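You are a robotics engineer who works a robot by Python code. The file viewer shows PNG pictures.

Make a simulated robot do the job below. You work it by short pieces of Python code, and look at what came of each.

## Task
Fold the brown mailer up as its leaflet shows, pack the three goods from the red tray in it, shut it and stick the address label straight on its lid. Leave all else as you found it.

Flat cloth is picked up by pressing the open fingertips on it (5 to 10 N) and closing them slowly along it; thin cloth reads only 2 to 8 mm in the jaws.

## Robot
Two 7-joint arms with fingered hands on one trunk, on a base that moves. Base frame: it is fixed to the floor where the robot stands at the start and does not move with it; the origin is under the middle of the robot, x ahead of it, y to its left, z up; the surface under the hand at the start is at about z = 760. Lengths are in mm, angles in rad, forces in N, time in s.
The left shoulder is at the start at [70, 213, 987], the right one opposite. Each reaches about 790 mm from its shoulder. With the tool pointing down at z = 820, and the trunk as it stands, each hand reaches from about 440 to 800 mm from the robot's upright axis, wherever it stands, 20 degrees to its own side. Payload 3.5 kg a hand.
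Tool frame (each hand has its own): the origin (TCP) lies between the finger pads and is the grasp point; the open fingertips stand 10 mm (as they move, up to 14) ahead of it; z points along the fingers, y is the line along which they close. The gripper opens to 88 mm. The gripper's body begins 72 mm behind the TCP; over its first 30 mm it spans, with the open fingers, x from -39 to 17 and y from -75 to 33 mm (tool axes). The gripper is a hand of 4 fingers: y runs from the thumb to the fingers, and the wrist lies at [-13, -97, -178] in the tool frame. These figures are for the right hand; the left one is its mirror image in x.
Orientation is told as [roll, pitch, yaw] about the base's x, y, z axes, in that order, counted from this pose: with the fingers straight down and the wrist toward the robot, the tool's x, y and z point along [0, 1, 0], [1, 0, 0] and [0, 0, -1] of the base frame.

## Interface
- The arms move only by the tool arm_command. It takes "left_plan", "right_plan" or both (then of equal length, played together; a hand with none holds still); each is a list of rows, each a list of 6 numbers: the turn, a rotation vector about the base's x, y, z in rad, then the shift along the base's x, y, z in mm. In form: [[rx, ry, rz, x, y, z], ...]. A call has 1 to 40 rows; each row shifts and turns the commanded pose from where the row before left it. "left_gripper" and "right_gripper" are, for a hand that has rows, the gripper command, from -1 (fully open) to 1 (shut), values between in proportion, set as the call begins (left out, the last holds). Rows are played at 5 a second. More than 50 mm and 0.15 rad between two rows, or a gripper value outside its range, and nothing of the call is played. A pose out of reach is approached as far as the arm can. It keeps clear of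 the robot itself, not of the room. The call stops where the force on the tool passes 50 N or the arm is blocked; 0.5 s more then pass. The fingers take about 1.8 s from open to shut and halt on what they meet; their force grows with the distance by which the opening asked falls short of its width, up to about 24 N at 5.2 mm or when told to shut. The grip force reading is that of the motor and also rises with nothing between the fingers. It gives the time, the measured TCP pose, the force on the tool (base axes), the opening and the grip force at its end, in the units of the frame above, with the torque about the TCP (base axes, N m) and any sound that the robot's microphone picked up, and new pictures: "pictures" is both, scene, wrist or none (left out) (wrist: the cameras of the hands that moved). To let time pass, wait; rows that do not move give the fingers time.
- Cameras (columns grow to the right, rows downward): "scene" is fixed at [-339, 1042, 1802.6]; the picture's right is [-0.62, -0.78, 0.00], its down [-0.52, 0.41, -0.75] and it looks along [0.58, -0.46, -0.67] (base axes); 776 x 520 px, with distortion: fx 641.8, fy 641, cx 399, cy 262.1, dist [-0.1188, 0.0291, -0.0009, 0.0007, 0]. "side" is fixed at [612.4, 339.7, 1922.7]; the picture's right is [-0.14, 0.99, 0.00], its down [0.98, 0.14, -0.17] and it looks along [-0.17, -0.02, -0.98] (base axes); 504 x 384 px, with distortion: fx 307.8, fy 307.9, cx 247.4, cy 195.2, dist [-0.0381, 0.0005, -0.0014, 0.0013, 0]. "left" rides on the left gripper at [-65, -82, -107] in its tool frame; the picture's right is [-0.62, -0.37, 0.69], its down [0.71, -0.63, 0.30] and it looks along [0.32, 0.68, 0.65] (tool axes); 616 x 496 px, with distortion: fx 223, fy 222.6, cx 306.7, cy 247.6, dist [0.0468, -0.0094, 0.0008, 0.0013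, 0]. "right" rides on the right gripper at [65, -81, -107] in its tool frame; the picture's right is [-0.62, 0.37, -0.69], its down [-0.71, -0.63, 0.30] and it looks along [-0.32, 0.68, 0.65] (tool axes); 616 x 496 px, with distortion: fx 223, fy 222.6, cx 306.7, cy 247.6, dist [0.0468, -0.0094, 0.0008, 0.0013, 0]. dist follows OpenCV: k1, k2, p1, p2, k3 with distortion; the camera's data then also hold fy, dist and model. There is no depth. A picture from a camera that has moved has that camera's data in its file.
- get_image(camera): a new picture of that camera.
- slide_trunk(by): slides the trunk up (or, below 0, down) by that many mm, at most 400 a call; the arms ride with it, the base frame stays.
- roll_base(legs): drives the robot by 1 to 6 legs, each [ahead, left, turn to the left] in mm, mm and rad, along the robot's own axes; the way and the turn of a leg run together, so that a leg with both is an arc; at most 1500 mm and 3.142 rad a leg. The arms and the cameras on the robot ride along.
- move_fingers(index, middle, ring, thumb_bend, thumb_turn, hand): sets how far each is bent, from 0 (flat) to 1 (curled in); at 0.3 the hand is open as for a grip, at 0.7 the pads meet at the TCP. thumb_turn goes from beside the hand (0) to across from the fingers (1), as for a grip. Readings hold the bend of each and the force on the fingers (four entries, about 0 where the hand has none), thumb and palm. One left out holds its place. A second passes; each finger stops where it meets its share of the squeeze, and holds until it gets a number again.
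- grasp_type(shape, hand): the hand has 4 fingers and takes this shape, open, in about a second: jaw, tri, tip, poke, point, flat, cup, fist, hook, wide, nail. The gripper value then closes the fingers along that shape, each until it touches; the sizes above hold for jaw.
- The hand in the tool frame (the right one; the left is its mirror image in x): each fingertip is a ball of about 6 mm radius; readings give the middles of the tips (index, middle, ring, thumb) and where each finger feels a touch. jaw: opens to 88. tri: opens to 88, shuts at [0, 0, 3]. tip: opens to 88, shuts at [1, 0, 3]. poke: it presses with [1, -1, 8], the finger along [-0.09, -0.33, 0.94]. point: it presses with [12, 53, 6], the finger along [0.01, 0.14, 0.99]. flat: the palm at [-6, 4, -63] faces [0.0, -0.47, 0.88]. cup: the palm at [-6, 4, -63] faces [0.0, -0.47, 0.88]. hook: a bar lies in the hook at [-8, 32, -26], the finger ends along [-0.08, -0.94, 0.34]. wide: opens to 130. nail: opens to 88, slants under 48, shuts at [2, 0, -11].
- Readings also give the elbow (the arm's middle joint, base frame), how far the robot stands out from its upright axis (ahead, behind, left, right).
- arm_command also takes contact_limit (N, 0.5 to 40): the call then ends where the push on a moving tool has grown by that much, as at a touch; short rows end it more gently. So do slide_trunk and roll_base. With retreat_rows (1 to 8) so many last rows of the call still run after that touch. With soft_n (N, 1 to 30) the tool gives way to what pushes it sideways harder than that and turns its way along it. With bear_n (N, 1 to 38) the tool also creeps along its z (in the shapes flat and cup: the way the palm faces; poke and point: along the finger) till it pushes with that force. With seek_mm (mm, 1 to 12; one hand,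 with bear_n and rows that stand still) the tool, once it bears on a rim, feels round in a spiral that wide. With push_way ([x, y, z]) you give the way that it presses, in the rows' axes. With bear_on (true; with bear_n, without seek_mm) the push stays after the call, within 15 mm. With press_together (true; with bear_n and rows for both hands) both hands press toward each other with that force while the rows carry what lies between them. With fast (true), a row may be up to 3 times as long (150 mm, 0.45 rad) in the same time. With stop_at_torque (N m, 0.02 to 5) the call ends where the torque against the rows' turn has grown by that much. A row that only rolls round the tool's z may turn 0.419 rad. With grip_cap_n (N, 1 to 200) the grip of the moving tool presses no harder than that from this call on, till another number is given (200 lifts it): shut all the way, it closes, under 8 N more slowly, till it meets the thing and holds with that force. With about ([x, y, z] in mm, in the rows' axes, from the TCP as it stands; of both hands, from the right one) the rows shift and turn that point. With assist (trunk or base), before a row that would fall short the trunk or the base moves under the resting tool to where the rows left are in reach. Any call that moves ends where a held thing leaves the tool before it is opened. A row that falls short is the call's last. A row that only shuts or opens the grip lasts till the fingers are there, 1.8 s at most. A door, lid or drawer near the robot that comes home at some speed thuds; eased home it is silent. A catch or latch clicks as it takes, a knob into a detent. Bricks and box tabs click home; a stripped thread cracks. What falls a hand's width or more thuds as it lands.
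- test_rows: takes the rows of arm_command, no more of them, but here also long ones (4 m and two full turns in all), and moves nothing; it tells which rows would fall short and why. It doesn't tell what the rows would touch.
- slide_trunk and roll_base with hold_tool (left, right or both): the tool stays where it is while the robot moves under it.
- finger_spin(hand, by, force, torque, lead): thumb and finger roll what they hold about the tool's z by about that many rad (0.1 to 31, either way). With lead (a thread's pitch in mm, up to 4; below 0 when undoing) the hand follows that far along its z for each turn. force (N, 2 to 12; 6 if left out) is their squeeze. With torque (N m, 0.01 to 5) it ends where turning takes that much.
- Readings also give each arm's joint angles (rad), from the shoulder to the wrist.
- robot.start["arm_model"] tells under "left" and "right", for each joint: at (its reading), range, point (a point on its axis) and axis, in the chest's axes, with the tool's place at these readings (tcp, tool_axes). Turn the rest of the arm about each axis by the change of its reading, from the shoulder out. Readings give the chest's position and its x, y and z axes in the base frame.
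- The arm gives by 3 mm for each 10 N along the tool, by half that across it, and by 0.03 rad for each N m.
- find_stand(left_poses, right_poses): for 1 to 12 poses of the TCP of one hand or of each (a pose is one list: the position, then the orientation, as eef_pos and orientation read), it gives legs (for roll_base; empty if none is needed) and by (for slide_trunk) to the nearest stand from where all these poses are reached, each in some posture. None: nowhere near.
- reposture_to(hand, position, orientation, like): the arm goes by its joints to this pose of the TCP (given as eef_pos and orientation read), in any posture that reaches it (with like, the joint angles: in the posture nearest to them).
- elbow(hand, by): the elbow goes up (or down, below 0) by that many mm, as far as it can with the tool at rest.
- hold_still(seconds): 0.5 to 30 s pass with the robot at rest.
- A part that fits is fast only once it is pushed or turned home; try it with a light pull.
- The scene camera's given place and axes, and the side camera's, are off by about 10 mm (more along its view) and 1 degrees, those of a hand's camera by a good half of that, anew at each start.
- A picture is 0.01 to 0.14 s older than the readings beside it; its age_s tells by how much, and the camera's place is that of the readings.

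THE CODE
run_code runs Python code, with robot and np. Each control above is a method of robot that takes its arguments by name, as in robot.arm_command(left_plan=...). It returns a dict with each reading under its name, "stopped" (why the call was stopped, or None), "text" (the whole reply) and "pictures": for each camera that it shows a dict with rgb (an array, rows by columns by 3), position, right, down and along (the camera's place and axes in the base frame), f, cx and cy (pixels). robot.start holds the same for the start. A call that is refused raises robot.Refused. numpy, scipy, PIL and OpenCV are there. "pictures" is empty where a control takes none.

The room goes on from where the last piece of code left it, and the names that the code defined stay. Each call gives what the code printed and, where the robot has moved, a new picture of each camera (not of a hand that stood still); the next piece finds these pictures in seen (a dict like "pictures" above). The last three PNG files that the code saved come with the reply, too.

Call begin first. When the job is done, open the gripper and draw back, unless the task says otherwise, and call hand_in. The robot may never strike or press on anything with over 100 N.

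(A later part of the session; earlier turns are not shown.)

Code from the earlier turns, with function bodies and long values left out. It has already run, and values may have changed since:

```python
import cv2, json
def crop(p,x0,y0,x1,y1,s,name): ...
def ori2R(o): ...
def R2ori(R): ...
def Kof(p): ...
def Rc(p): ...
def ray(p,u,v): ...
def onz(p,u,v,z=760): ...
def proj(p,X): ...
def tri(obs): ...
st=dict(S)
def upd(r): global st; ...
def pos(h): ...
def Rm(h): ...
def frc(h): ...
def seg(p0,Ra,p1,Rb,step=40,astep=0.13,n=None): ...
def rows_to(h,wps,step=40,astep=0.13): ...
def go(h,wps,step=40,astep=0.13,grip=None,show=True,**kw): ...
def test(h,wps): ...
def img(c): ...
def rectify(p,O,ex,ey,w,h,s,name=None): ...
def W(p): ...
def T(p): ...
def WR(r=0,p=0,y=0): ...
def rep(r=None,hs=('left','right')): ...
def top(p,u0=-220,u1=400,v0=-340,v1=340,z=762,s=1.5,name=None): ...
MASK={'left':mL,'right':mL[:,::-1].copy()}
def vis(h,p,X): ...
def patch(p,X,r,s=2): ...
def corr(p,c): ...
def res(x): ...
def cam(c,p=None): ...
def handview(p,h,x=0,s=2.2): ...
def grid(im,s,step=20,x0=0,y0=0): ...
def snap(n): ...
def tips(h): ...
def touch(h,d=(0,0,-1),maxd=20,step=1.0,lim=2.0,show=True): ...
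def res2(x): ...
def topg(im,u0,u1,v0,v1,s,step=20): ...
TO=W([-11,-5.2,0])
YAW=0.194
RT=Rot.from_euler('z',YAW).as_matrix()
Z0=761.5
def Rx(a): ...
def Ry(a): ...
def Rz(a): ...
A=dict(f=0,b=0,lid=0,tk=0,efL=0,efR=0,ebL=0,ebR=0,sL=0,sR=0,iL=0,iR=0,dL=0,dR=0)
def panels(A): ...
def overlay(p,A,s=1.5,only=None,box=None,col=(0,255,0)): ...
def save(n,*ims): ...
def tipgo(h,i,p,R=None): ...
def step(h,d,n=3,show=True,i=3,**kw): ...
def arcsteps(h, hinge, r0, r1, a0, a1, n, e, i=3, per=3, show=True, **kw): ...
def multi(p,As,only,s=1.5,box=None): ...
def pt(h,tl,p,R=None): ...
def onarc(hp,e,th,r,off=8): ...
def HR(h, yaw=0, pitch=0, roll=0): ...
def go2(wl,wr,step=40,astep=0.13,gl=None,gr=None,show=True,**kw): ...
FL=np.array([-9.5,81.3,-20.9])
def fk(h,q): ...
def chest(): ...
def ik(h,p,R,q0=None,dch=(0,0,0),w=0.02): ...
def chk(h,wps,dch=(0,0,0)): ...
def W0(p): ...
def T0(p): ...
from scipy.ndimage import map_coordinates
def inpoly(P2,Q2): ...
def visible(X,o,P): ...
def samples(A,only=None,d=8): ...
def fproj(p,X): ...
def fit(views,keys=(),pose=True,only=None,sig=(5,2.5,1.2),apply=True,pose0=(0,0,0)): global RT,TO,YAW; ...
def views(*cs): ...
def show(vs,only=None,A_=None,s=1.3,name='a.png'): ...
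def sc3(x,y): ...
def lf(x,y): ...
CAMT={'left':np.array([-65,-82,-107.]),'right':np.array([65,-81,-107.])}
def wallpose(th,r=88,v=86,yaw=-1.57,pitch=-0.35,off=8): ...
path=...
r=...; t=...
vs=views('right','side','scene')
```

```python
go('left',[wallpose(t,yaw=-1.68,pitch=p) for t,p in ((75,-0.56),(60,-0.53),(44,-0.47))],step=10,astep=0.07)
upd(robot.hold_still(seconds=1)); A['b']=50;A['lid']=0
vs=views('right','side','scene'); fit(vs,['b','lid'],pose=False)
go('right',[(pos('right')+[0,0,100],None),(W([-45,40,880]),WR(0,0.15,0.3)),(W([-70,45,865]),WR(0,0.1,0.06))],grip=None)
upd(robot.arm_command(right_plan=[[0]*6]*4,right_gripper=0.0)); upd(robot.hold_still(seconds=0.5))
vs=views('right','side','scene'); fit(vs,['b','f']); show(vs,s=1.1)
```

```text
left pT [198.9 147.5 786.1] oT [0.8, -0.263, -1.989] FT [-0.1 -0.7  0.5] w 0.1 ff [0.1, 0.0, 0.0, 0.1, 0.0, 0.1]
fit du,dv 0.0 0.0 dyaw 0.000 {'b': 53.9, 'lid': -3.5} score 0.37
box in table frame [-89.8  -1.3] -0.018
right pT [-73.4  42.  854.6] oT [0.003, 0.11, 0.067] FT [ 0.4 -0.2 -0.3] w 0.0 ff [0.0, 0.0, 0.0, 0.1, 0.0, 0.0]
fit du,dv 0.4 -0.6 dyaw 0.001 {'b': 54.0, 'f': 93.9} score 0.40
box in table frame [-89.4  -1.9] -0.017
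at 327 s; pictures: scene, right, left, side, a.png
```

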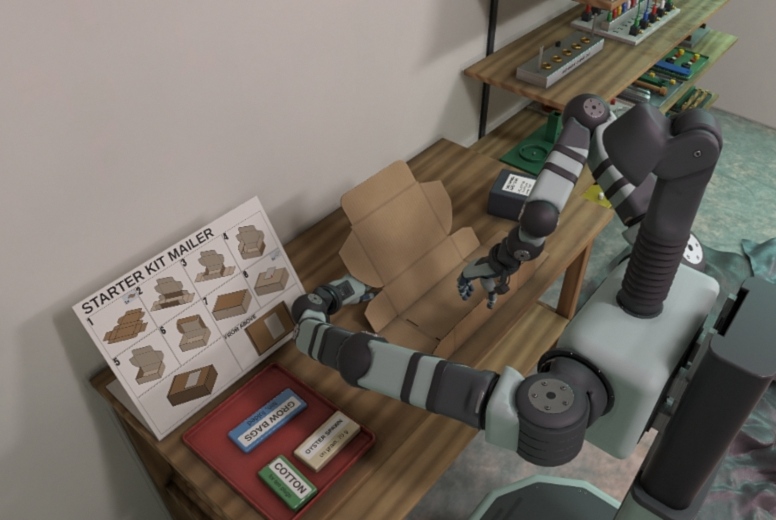

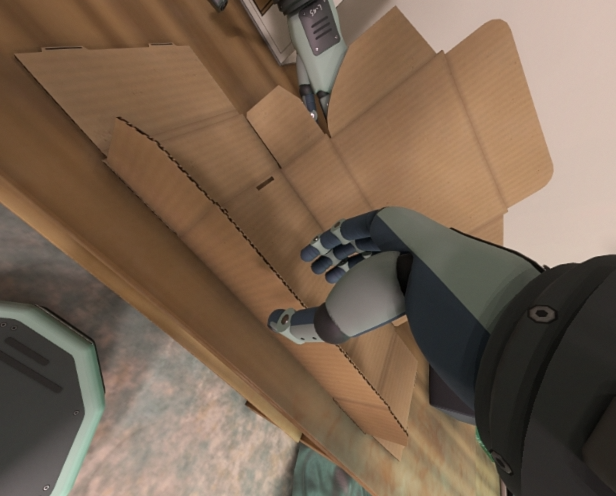

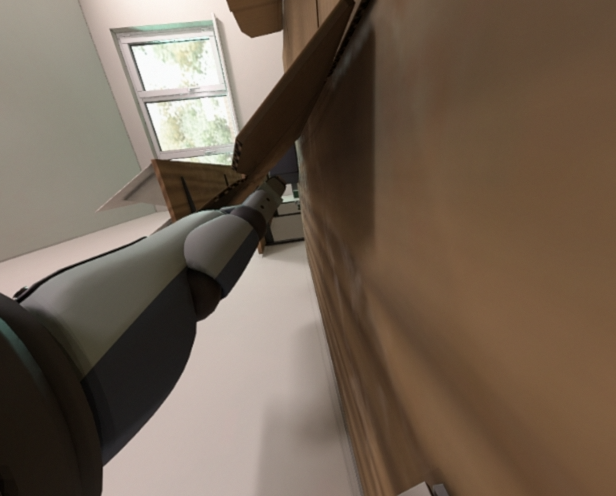

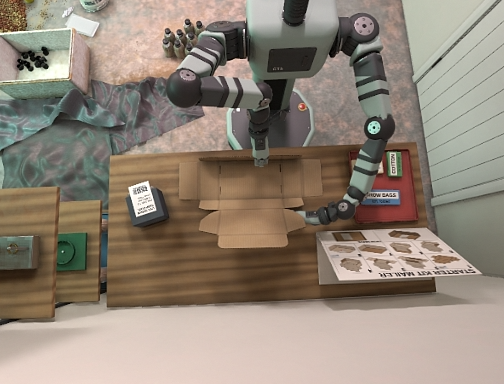

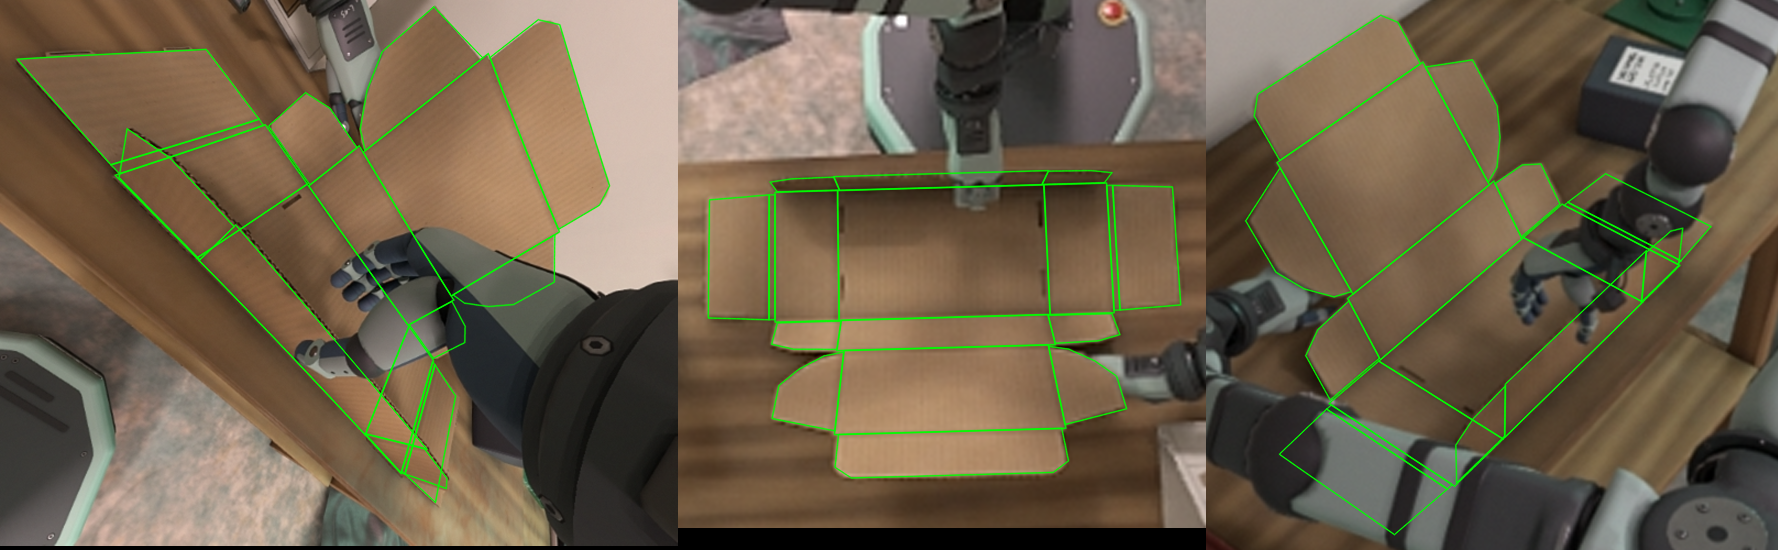

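```python
go('right',[(W([-73,45,802]),WR(0,0.08,0.06))],step=15,show=False)
r=upd(robot.arm_command(right_plan=[[0]*6]*6,right_gripper=1))
r=upd(robot.arm_command(right_plan=[[0]*6]*8,bear_n=10,bear_on=True)); rep(r,('right',))
def wallpose2(th,phi,r=80,v=76,yaw=-1.68,pitch=-0.58,off=8):
    p=np.array([78,0,Z0])+Ry(-th)@[r,v,-off]; R=RT@Ry(-phi)@RT.T@HR('left',yaw,pitch); return pt('left',FL,p,R)
for t,ph,pi_ in ((60,58,-0.53),(75,72,-0.58),(90,84,-0.62),(100,90,-0.66),(110,94,-0.70),(119,97,-0.74)):
    p,R=wallpose2(t,ph,pitch=pi_)
    r=go('left',[(p,R)],step=6,astep=0.05,contact_limit=10,show=False)
    print(t,'cam',T(p+R@CAMT['left']),'tip',tips('left')[0],'F',RT.T@frc('left'),st['left_finger forces'],'FR',RT.T@frc('right'),r['stopped'],st['left_joint angles'][6])
    if r['stopped']: break
A['b']=t;A['lid']=5
vs=views('right','left','side','scene'); fit(vs,['b','lid','f']); show([vs[0],vs[2],vs[3]],s=1.1)
```

```text
right pT [-71.9  42.2 800.5] oT [0.004, 0.073, 0.057] FT [ 0.4 -1.   9. ] w 0.0 ff [14.5, 9.9, 3.1, 0.0, 27.1, 0.1]
60 cam [113.4 265.4 792.7] tip [129.8  75.4 823.5] F [ 1.3 -0.8  0.1] [0.0, 1.2, 0.1, 0.0, 0.0, 0.0] FR [0.3 0.1 9.9] None -2.314
75 cam [112.2 264.7 797.9] tip [111.2  77.8 836.7] F [1.  1.  0.4] [0.0, 1.1, 0.0, 0.0, 0.0, 0.0] FR [0.7 0.3 9.4] None -2.546
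90 cam [107.  263.9 803.9] tip [ 91.5  77.2 841.4] F [ 2.2 -0.3  0.3] [0.0, 2.2, 0.0, 0.0, 0.0, 0.0] FR [-0.4  1.2 10.5] None -2.772
100 cam [104.1 262.8 806.3] tip [ 75.9  76.2 841.5] F [ 2.1 -0.2  1.2] [0.0, 2.0, 0.0, 0.1, 0.0, 0.0] FR [-0.3  0.4  9. ] None -2.89
110 cam [ 99.9 261.3 806.7] tip [ 64.3  75.3 838.3] F [2.1 0.1 0.2] [0.0, 1.6, 0.0, 0.0, 0.9, 0.0] FR [-0.7 -0.8 11.3] None -2.957
119 cam [ 96.7 259.6 805.6] tip [ 52.1  75.5 838.7] F [3.6 0.5 1.3] [0.0, 0.1, 0.1, 0.0, 3.7, 0.0] FR [-0.5  0.2 11.2] None -3.007
fit du,dv -4.7 -6.1 dyaw -0.053 {'b': 111.5, 'lid': 11.9, 'f': 95.9} score 0.30
box in table frame [-94.2  -7.9] -0.07
at 343 s; pictures: scene, right, left, side, a.png
```

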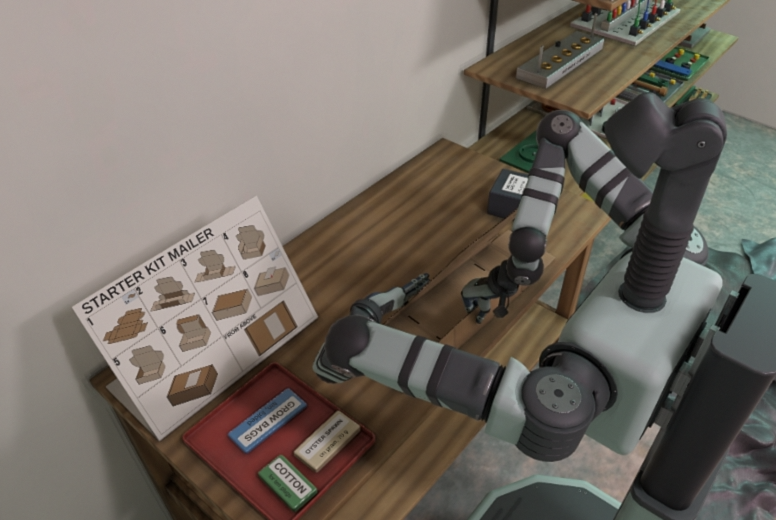

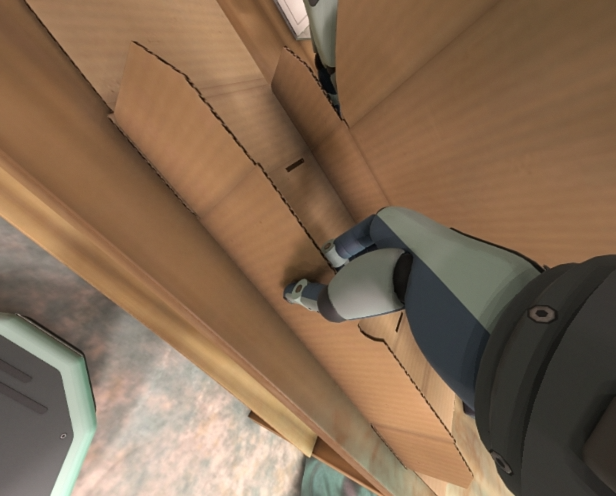

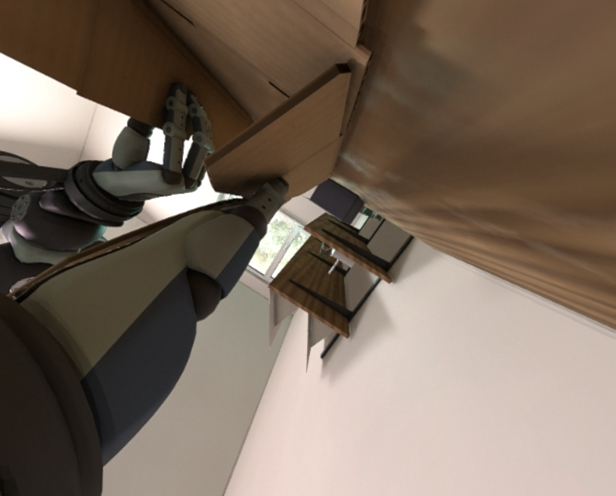

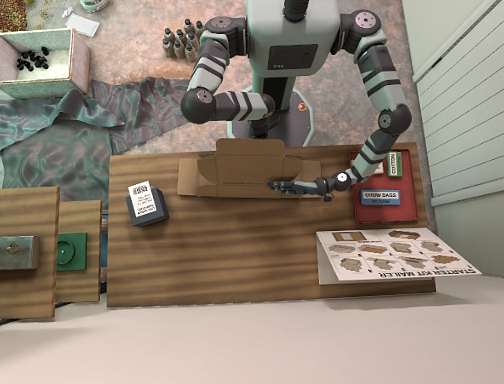

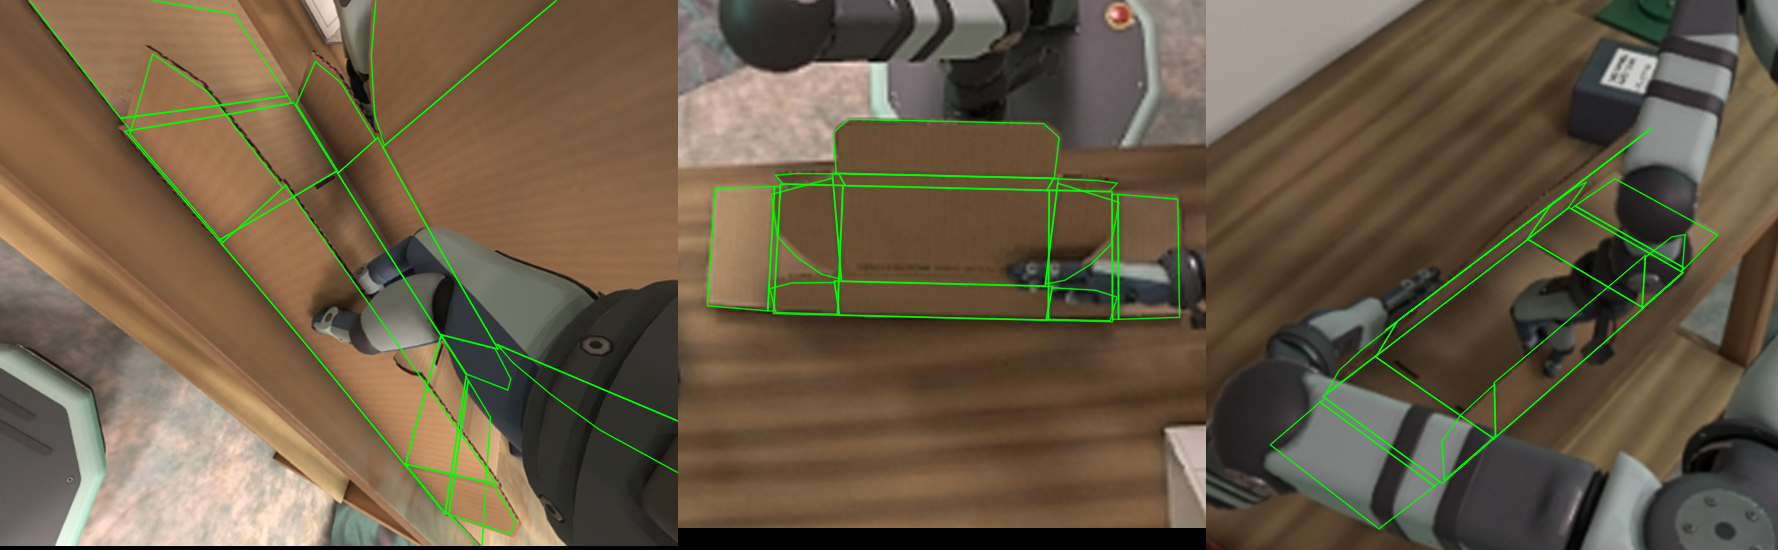

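```python
step('left',[-8,0,-2],4,i=0,contact_limit=6); print(RT.T@frc('right'))
upd(robot.hold_still(seconds=1))
vs=views('right','left','side'); A['b']=118; fit(vs,['b','lid'],pose=False)
go('left',[(pos('left')+RT@[30,0,5],None),(pos('left')+RT@[75,5,5],None)],step=8)
upd(robot.hold_still(seconds=1.5)); A['b']=85;A['lid']=0
vs=views('right','left','side','scene'); fit(vs,['b','lid','f']); show([vs[0],vs[2],vs[3]],s=1.1)
```

```text
[ 44.7  84.8 833.7] F [3.6 2.  0.2] [0.0, 0.1, 0.0, 0.0, 5.2, 0.0] [None, None, None, [-41.8, 52.1, -41.7]] 
[-1.6 -1.1  8.8]
fit du,dv 0.0 0.0 dyaw 0.000 {'b': 120.5, 'lid': 4.3} score 0.25
box in table frame [-94.2  -7.9] -0.07
left pT [177.7 137.9 861.6] oT [1.593, 0.16, -2.247] FT [ 0.4 -0.3  0.2] w 0.1 ff [0.0, 0.0, 0.0, 0.1, 0.0, 0.0]
fit du,dv -4.4 5.1 dyaw 0.028 {'b': 83.1, 'lid': -2.9, 'f': 104.2} score 0.34
box in table frame [-98.2  -2.5] -0.042
at 350 s; pictures: scene, left, side, a.png
```

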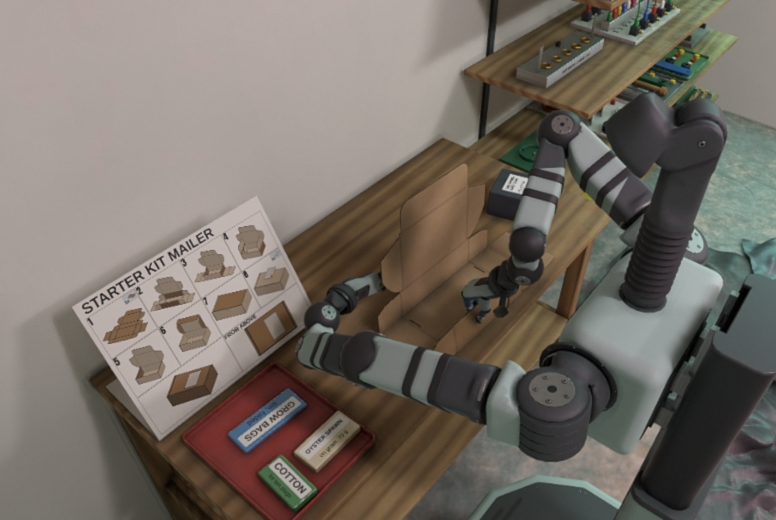

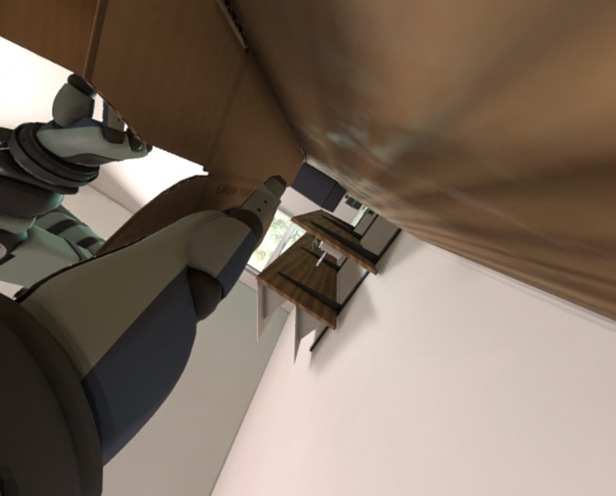

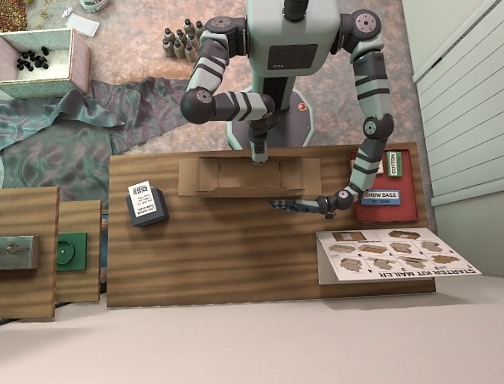

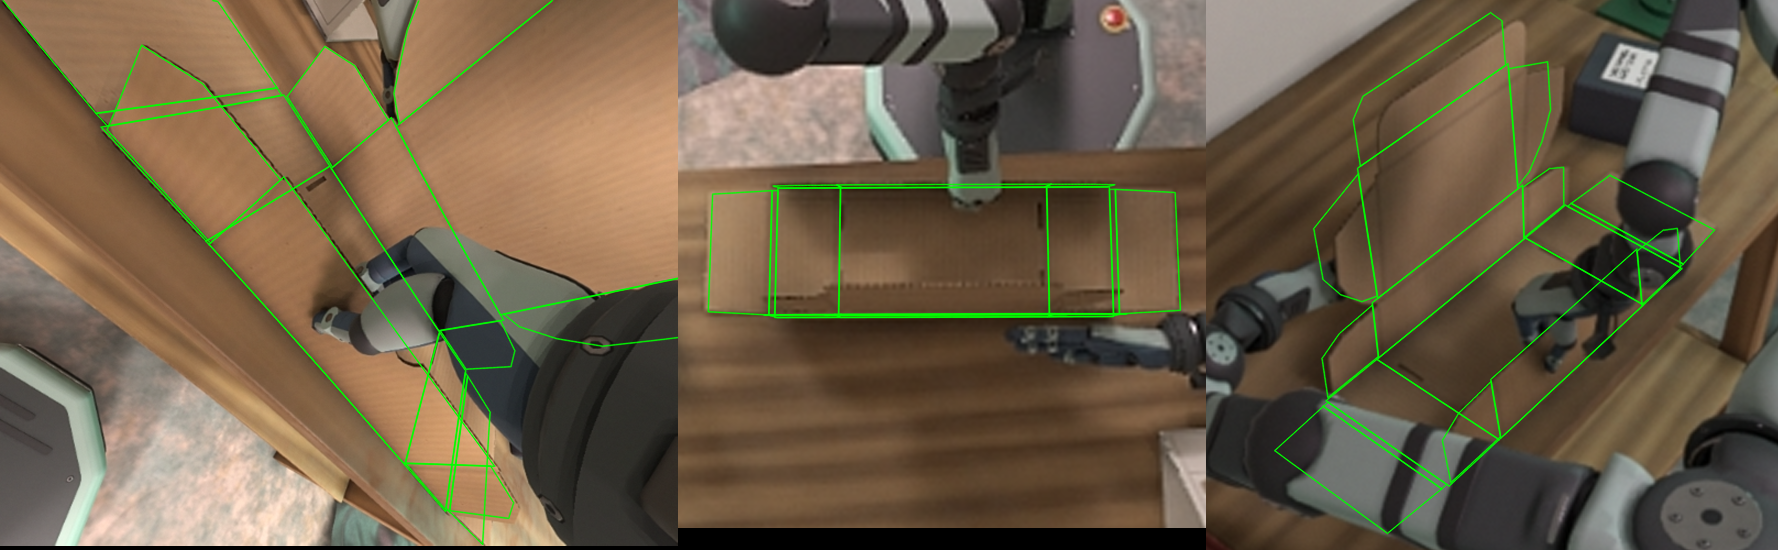

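```python
upd(robot.arm_command(right_plan=[[0]*6]*5,right_gripper=0.0))
go('right',[(pos('right')+RT@[3,0,62],None),(W([-60,-60,885]),WR(0,0.15,0.3)),(W([-30,-215,900]),WR(0,0.1,0.55))],step=25)
go('left',[(pos('left')+RT@[0,140,25],None),pt('left',FL,[70,235,900],HR('left',-1.45,-0.35,-0.7)),(W([-30,215,900]),WR(0,0.1,-0.55))],step=25)
upd(robot.grasp_type(shape='jaw',hand='left')); upd(robot.hold_still(seconds=1))
A.update(b=86,lid=2,f=95)
vs=views('right','left','side','scene'); fit(vs,['b','lid','f']); fit(vs,['b','lid','f','efL','efR','ebL','ebR'],pose=False,sig=(2.5,1.2)); show(vs[:2],s=1.4); show(vs[2:],s=1.1,name='b.png')
```

```text
right pT [ -29. -215.  899.] oT [0.003, 0.1, 0.545] FT [0.5 0.6 0.5] w 43.3 ff [0.1, 0.0, 0.0, 0.0, 0.0, 0.1]
left pT [-30.7 215.6 900.8] oT [0.004, 0.105, -0.548] FT [0.5 0.4 0.2] w 0.1 ff [0.1, 0.0, 0.0, 0.1, 0.0, 0.1]
fit du,dv -0.6 -1.1 dyaw 0.003 {'b': 82.2, 'lid': -1.9, 'f': 95.3} score 0.35
box in table frame [-98.8  -3.6] -0.039
fit du,dv 0.0 0.0 dyaw 0.000 {'b': 81.8, 'lid': -1.4, 'f': 95.3, 'efL': -0.2, 'efR': -0.1, 'ebL': 5.7, 'ebR': 10.8} score 0.35
box in table frame [-98.8  -3.6] -0.039
at 364 s; pictures: scene, right, left, side, a.png, b.png
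```

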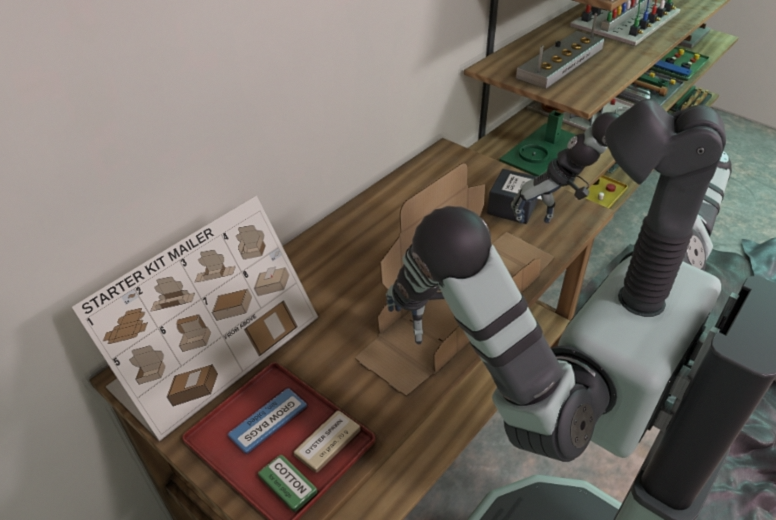

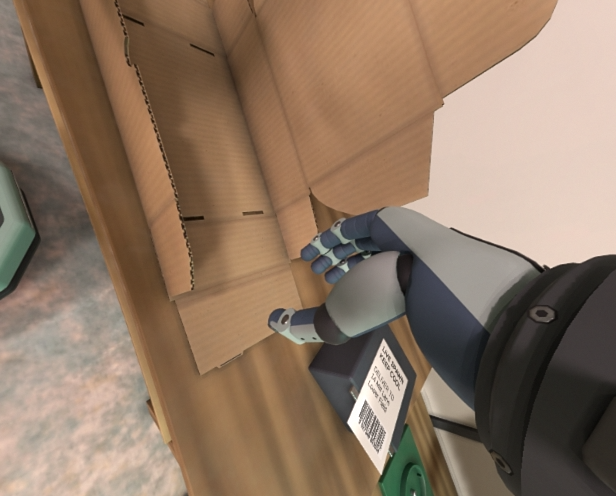

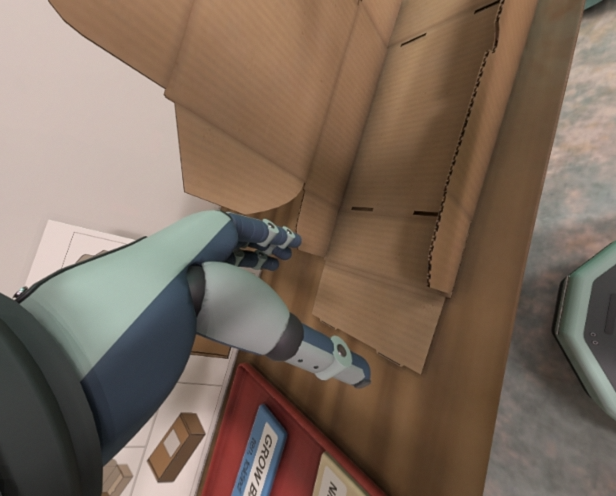

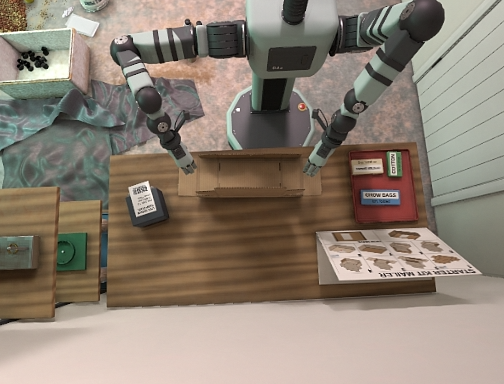

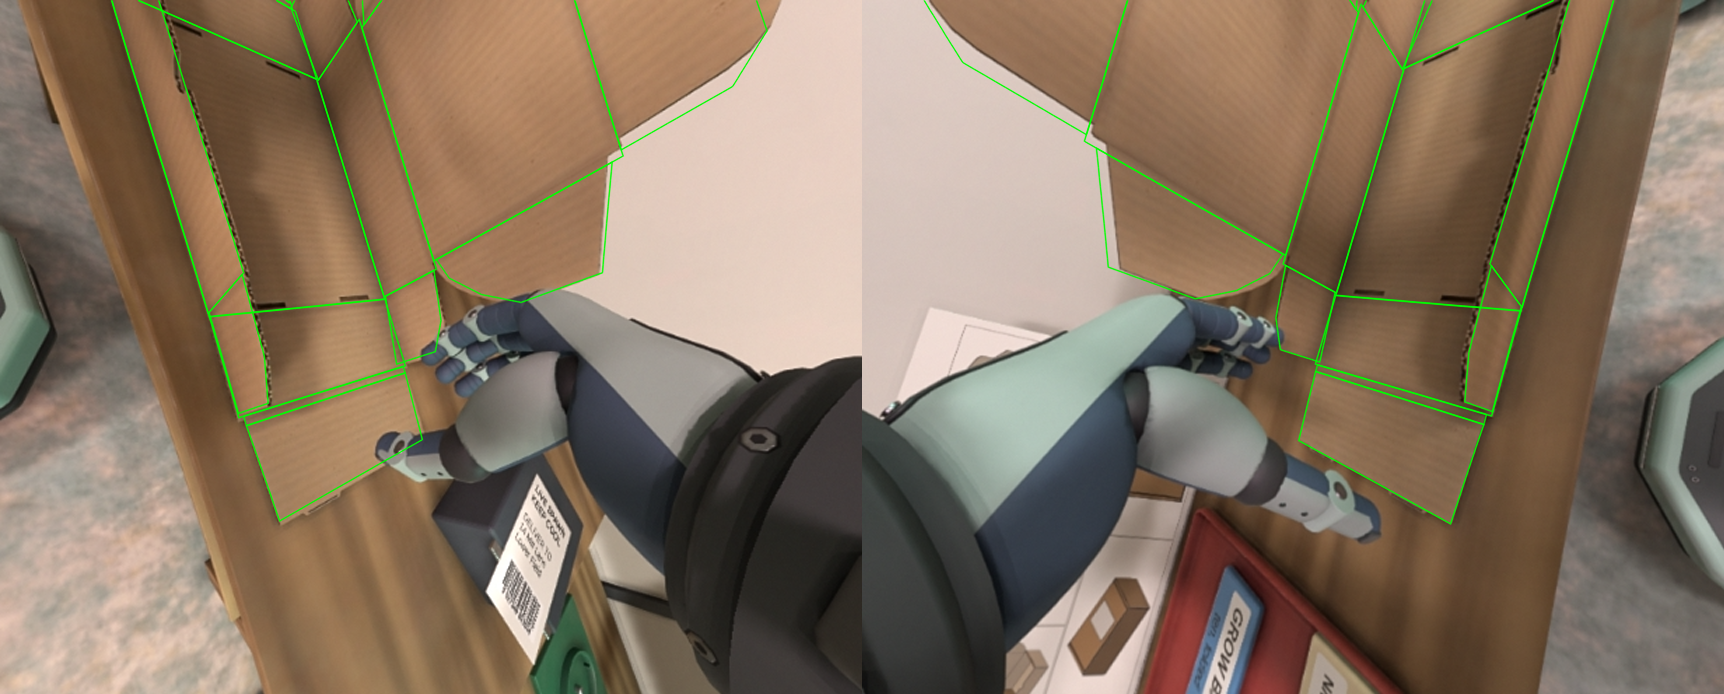

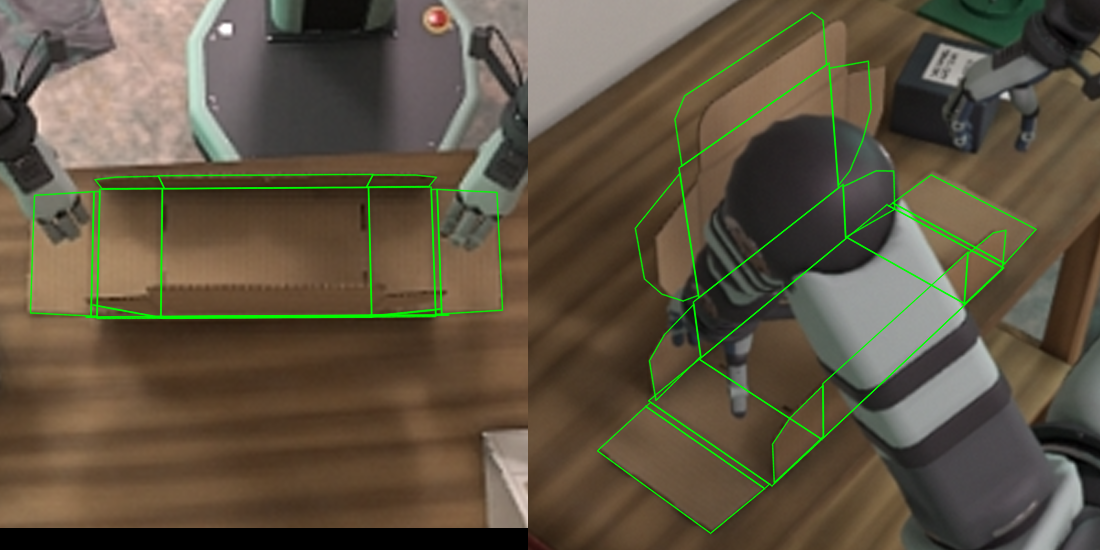

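```python
A.update(b=86,lid=2,ebL=0,ebR=0)
v3=[vs[0],vs[1],vs[3]]
fit(v3,['b','lid','f'],sig=(2.5,1.2)); show(v3,s=1.1); print(T(st['chest position']))
```

```text
fit du,dv 0.2 0.7 dyaw -0.001 {'b': 84.1, 'lid': 3.6, 'f': 95.0} score 0.35
box in table frame [-98.5  -2.9] -0.04
[-444.4  124.5 1067.4]
at 364 s; pictures: a.png
```

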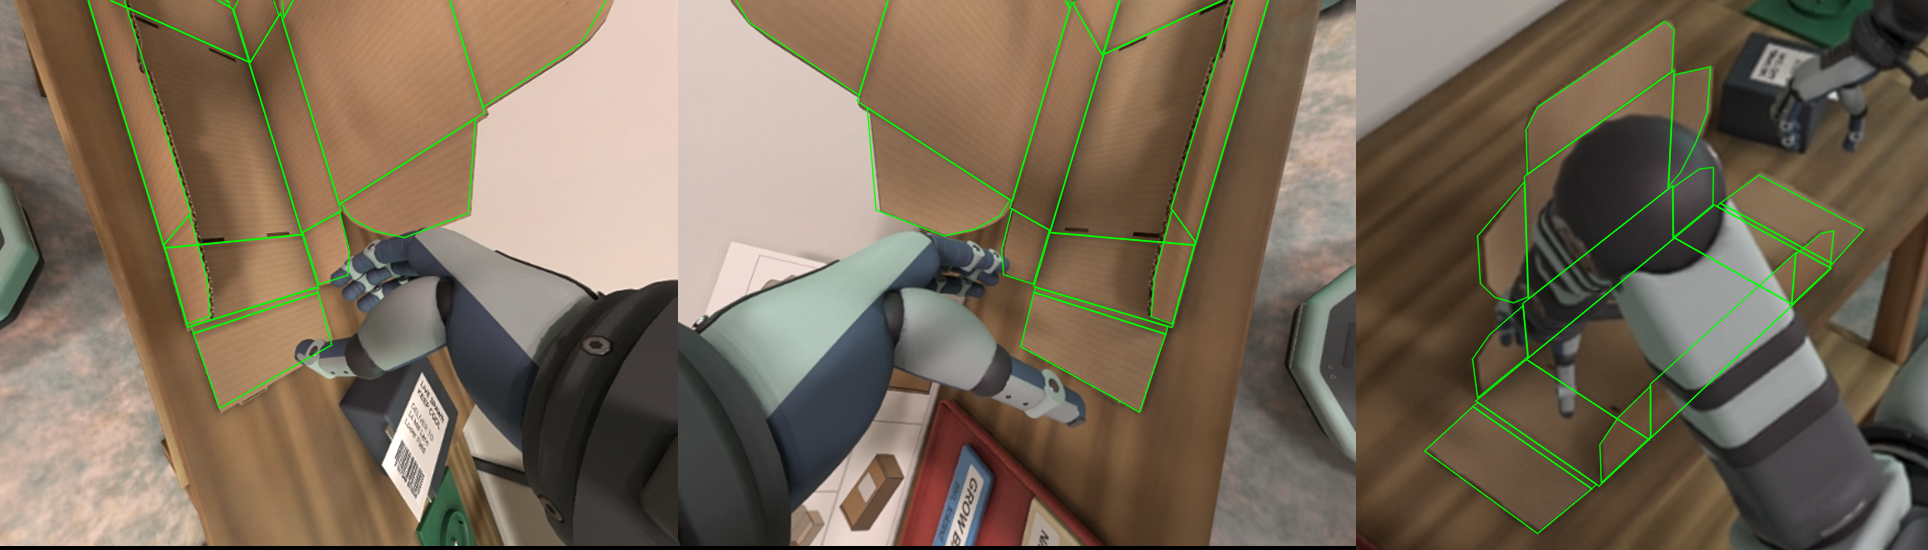

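```python
def base_to(u,v,yaw=0.0,**kw):
    x,y,hd=st['robot x, y, heading']; tgt=W([u,v,0])[:2]-[x,y]; c,s=np.cos(hd),np.sin(hd)
    legs=[[float(c*tgt[0]+s*tgt[1]),float(-s*tgt[0]+c*tgt[1]),0]]
    if abs(YAW+yaw-hd)>0.02: legs.append([0,0,float(YAW+yaw-hd)])
    r=upd(robot.roll_base(legs=legs,**kw)); print('base',T([*st['robot x, y, heading'][:2],0]),round(st['robot x, y, heading'][2]-YAW,3),r['stopped']); return r
base_to(-495,0)
def hold(h,u,v,yaw=1.25,n=15,zc=875):
    s=1 if h=='right' else -1
    if st[h+'_shape']!='jaw': upd(robot.grasp_type(shape='jaw',hand=h))
    go(h,[(W([u,v,zc]),WR(0,0,s*yaw))],grip=1,show=False)
    if st[h+'_gripper_width']>5: upd(robot.hold_still(seconds=1.2))
    go(h,[(W([u,v,790]),WR(0,0,s*yaw))],step=20,show=False)
    go(h,[(W([u,v,776]),WR(0,0,s*yaw))],step=5,contact_limit=8,show=False)
    r=upd(robot.arm_command(**{h+'_plan':[[0]*6]*8},bear_n=n,bear_on=True)); rep(r,(h,))
go('left',[(W([-20,60,890]),WR(0,0,-1.0))],show=False)
hold('left',5,45)
upd(robot.grasp_type(shape='point',hand='right'))
PT={'right':np.array([12.2,52.8,0.2]),'left':np.array([-12.2,52.8,0.2])}
R=HR('right',0.7,0.3)
wp=[pt('right',PT['right'],[-50,-70,870],R),pt('right',PT['right'],[-55,-70,822],R),pt('right',PT['right'],[-100,-70,822],R)]
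test('right',wp)
go('right',wp[:1]); upd(robot.hold_still(seconds=1)); print(tips('right'))
vs=views('right','left','scene'); fit(vs,['f','b']); show(vs,s=1.1)
```

```text
base [-491.    -1.8    0. ] -0.001 None
left pT [  5.1  42.1 771. ] oT [0.002, -0.017, -1.256] FT [-2.8  1.1 15.7] w 0.0 ff [0.0, 0.0, 0.1, 0.1, 0.0, 0.0]
every row is in reach
right fingertips at the last pose, as now bent (base frame): [[264.0, 223.0, 822.0], [250.0, 176.0, 882.0], [257.0, 167.0, 885.0], [249.0, 211.0, 850.0]]
right pT [ -78.7 -113.1  888.4] oT [0.002, 0.297, 0.702] FT [ 0.2 -0.1  0.1] w 0.0 ff [0.1, 0.0, 0.0, 0.0, 0.1, 0.0]
[[ -47.6  -71.4  872.8]
 [ -67.2 -114.2  935.8]
 [ -60.1 -124.7  941. ]
 [ -64.8  -81.4  902.6]]
fit du,dv 1.7 -4.3 dyaw -0.000 {'f': 94.7, 'b': 84.3} score 0.31
box in table frame [-97.   -7.3] -0.04
at 380 s; pictures: scene, right, left, side, a.png
```

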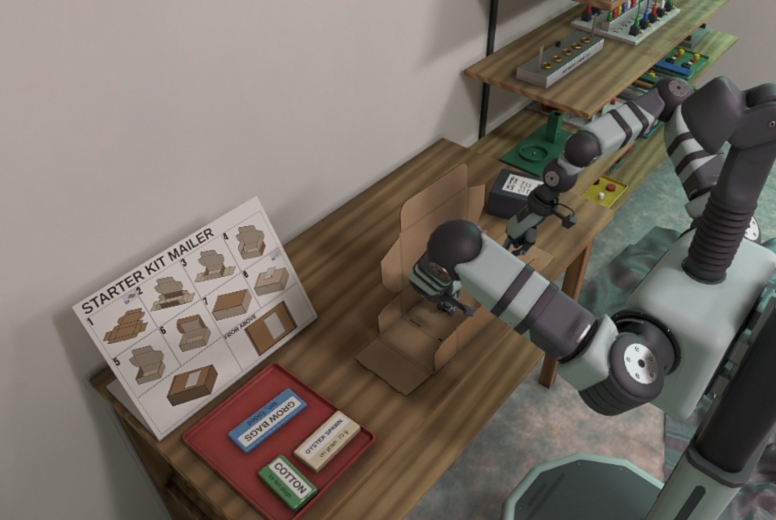

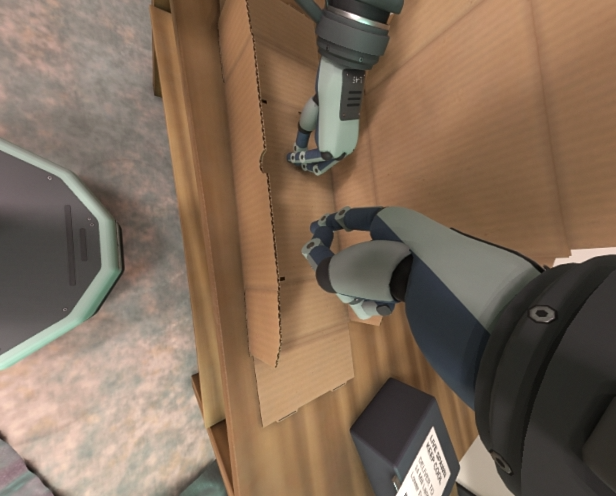

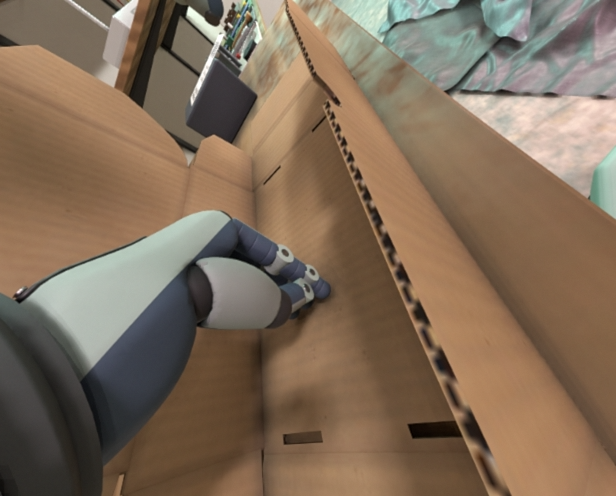

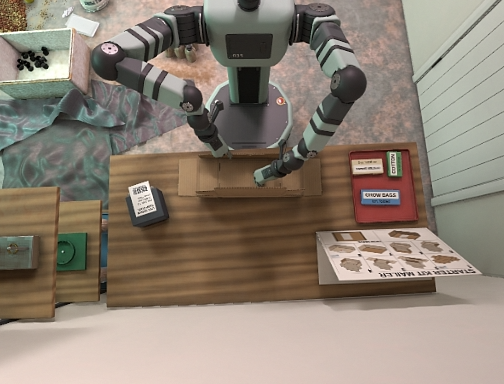

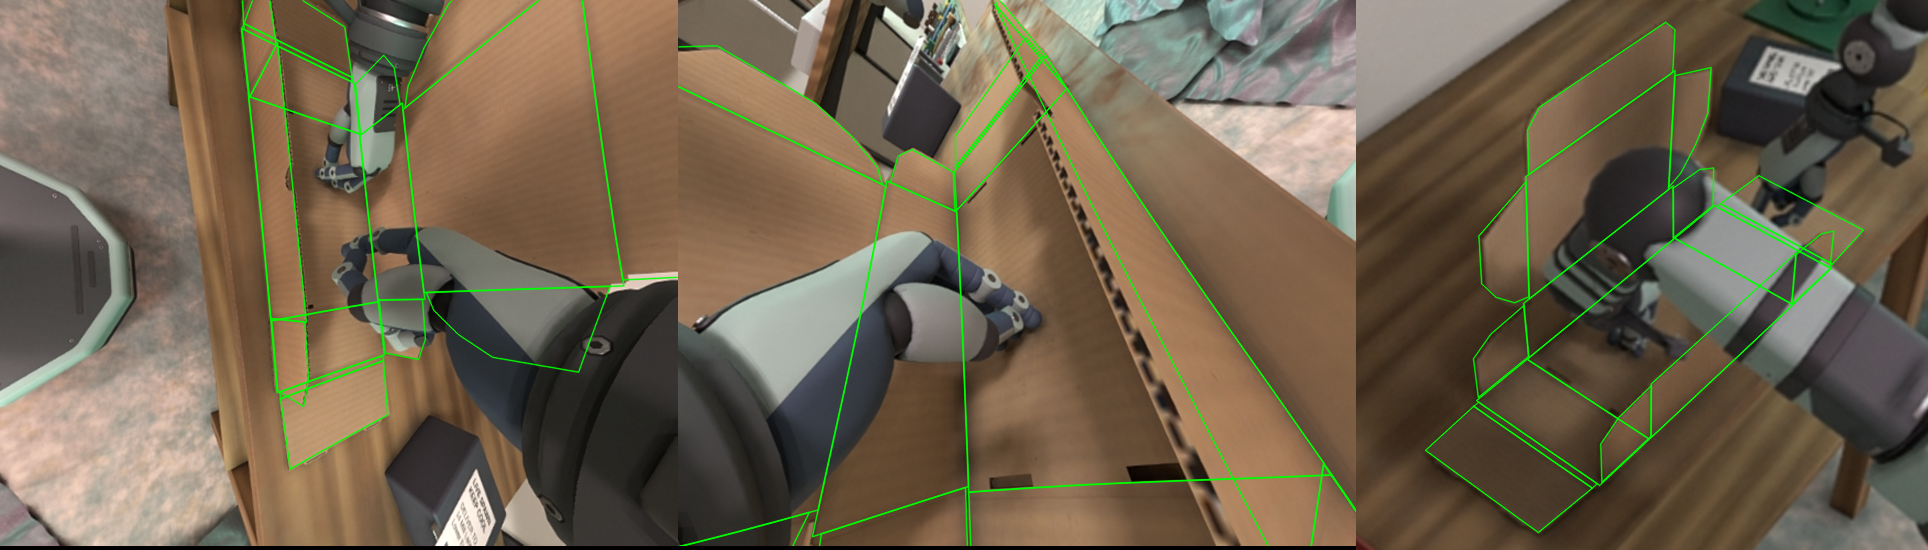

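```python
def itip(h): return np.array(st[h+'_fingertips'][0])
R=HR('right',0.7,0.3); hp=[-78,-70,Z0]
def frontback(to):
    go('right',[pt('right',PT['right'],[-52,-70,850],R),pt('right',PT['right'],[-54,-70,822],R)],step=12,contact_limit=5,show=False)
    r=go('right',[pt('right',PT['right'],onarc(hp,[-1,0,0],t,61,-8),R) for t in np.linspace(95,to,5)],step=5,contact_limit=9,show=False)
    upd(robot.hold_still(seconds=1.0)); print(tips('right')[0],RT.T@frc('right'),st['right_finger forces'],r['stopped'])
    A['f']=to+3; fit(views('right','left'),['f'],pose=False,only=['f','efL','efR'])
    go('right',[pt('right',PT['right'],onarc(hp,[-1,0,0],t,61,-8),R) for t in np.linspace(to,102,4)]+[pt('right',PT['right'],[-50,-70,870],R)],step=10,show=False)
    upd(robot.hold_still(seconds=1.0)); A['f']=90; vs=views('right','left'); fit(vs,['f'],pose=False,only=['f','efL','efR']); return vs
vs=frontback(60); show(vs,s=1.0)
```

```text
[-101.1  -71.2  818. ] [1.4 0.8 0.6] [1.5, 0.1, 0.0, 0.1, 0.1, 0.0] None
fit du,dv 0.0 0.0 dyaw 0.000 {'f': 56.0} score 0.63
box in table frame [-97.   -7.3] -0.04
fit du,dv 0.0 0.0 dyaw 0.000 {'f': 88.2} score 0.36
box in table frame [-97.   -7.3] -0.04
at 391 s; pictures: scene, right, side, a.png
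```

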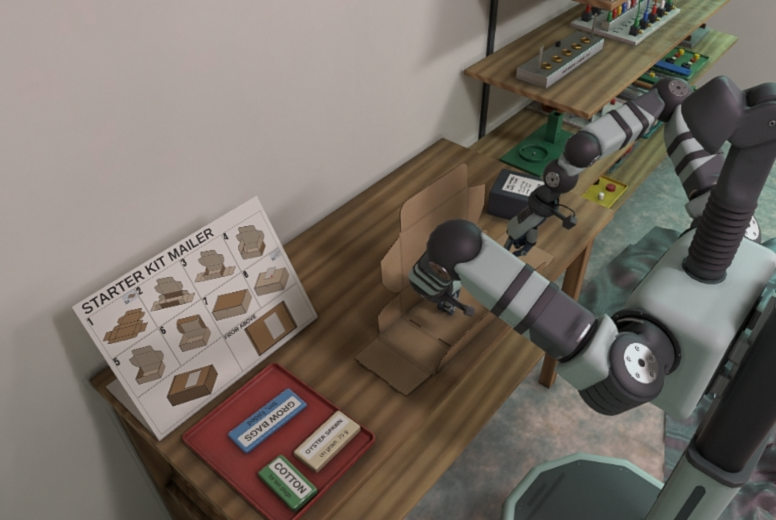

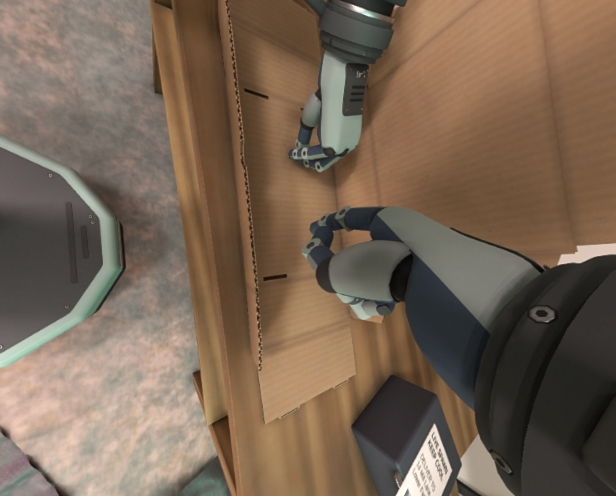

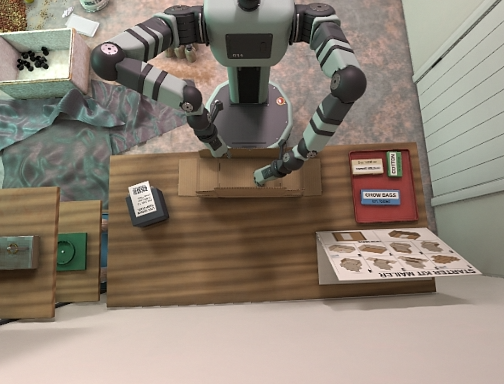

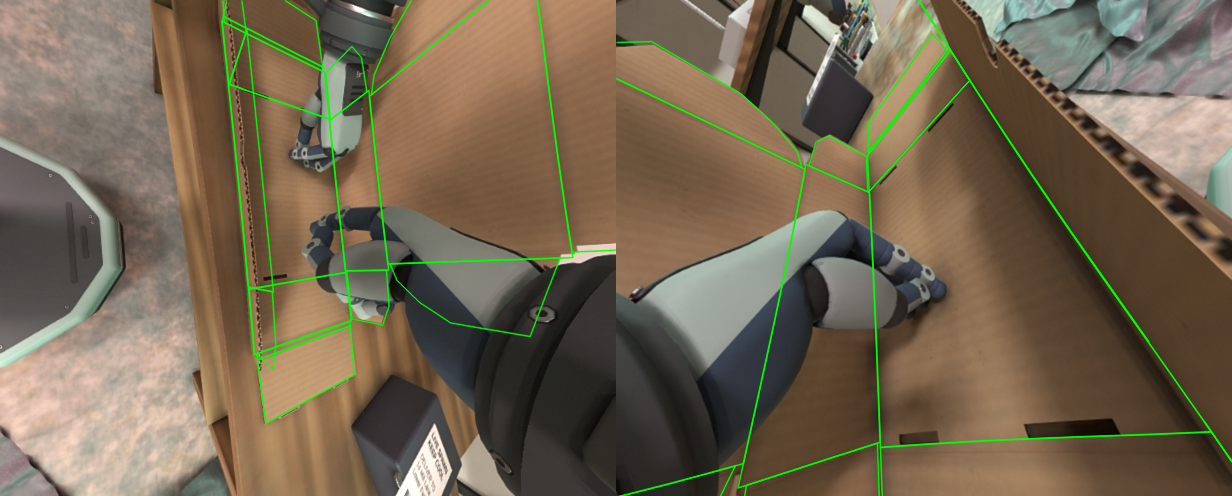

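```python
def scan(vs,key,pan,rng,apply=True):
    Js=[]
    for h,p in vs:
        I=cv2.GaussianBlur(np.log(p['rgb'].astype('f4')+10),(0,0),0.7);gx=cv2.Sobel(I,-1,1,0)/8;gy=cv2.Sobel(I,-1,0,1)/8
        J=np.stack([(gx*gx).sum(2),(gx*gy).sum(2),(gy*gy).sum(2)],2); m=np.sqrt(J[...,0]+J[...,2])+1e-6; Js.append(cv2.GaussianBlur(J/(m*(m+0.06))[...,None],(0,0),1.6))
    an=np.arange(rng[0],rng[1]+.1,1.0);out=[]
    for a in an:
        P=panels(dict(A,**{key:a}));X=[];D=[]
        for n in pan:
            Q=P[n];E=list(zip(Q[:-1],Q[1:]))
            if n=='f':E=E[1:2]
            for p0,p1 in E:
                L=np.linalg.norm(p1-p0);k=max(1,int(L/5));X.append(p0+np.outer((np.arange(k)+.5)/k,p1-p0));D.append(np.tile((p1-p0)/L,(k,1)))
        X=np.vstack(X);D=np.vstack(D);c=0;n=0
        for (h,p),J in zip(vs,Js):
            Xw=X@RT.T+TO;uv,ok=fproj(p,Xw);H,Wd=J.shape[:2];ok&=(uv[:,0]>3)&(uv[:,0]<Wd-4)&(uv[:,1]>3)&(uv[:,1]<H-4)&visible(X,T(p['position']),P)
            if h in MASK: ok[ok]&=MASK[h][uv[ok,1].astype(int),uv[ok,0].astype(int)]==0
            if not ok.any(): continue
            t=fproj(p,Xw[ok]+D[ok]@RT.T)[0]-uv[ok];t/=np.linalg.norm(t,axis=1)[:,None]+1e-9;j=[map_coordinates(J[...,i],uv[ok,::-1].T,order=1) for i in range(3)]
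            c+=np.sum(j[0]*t[:,1]**2+j[2]*t[:,0]**2-2*j[1]*t[:,0]*t[:,1]);n+=ok.sum()
        out.append(c/(n+10))
    out=np.array(out);pk=[i for i in range(len(an)) if out[i]==out[max(0,i-3):i+4].max()];pk.sort(key=lambda i:-out[i])
    print(key,[(an[i],round(out[i],2)) for i in pk[:3]])
    if apply: A[key]=float(an[pk[0]])
scan(vs,'f',['f'],(60,110))
def frontfwd(to):
    go('right',[pt('right',PT['right'],[-112,-70,870],R),pt('right',PT['right'],[-112,-70,820],R)],step=15,contact_limit=5,show=False)
    r=go('right',[pt('right',PT['right'],onarc(hp,[-1,0,0],t,60,8),R) for t in np.linspace(75,to,6)],step=5,contact_limit=9,show=False)
    upd(robot.hold_still(seconds=1.0)); print(tips('right')[0],RT.T@frc('right'),st['right_finger forces'],r['stopped'])
    scan(views('right','left'),'f',['f'],(100,140))
    go('right',[pt('right',PT['right'],onarc(hp,[-1,0,0],t,60,8),R) for t in np.linspace(to,75,4)]+[pt('right',PT['right'],[-112,-70,850],R)],step=10,show=False)
    upd(robot.hold_still(seconds=1.0)); vs=views('right','left'); scan(vs,'f',['f'],(60,110)); return vs
vs=frontfwd(124); show(vs,s=1.0)
```

```text
f [(np.float64(70.0), np.float64(0.45)), (np.float64(78.0), np.float64(0.4)), (np.float64(90.0), np.float64(0.27))]
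[-51.3 -69.1 814.9] [-3.3 -0.3  0.9] [3.4, 0.0, 0.0, 0.1, 0.0, 0.0] None
f [(np.float64(130.0), np.float64(0.47)), (np.float64(112.0), np.float64(0.16)), (np.float64(105.0), np.float64(0.13))]
f [(np.float64(95.0), np.float64(0.47)), (np.float64(60.0), np.float64(0.43)), (np.float64(108.0), np.float64(0.16))]
at 404 s; pictures: scene, right, side, a.png
```

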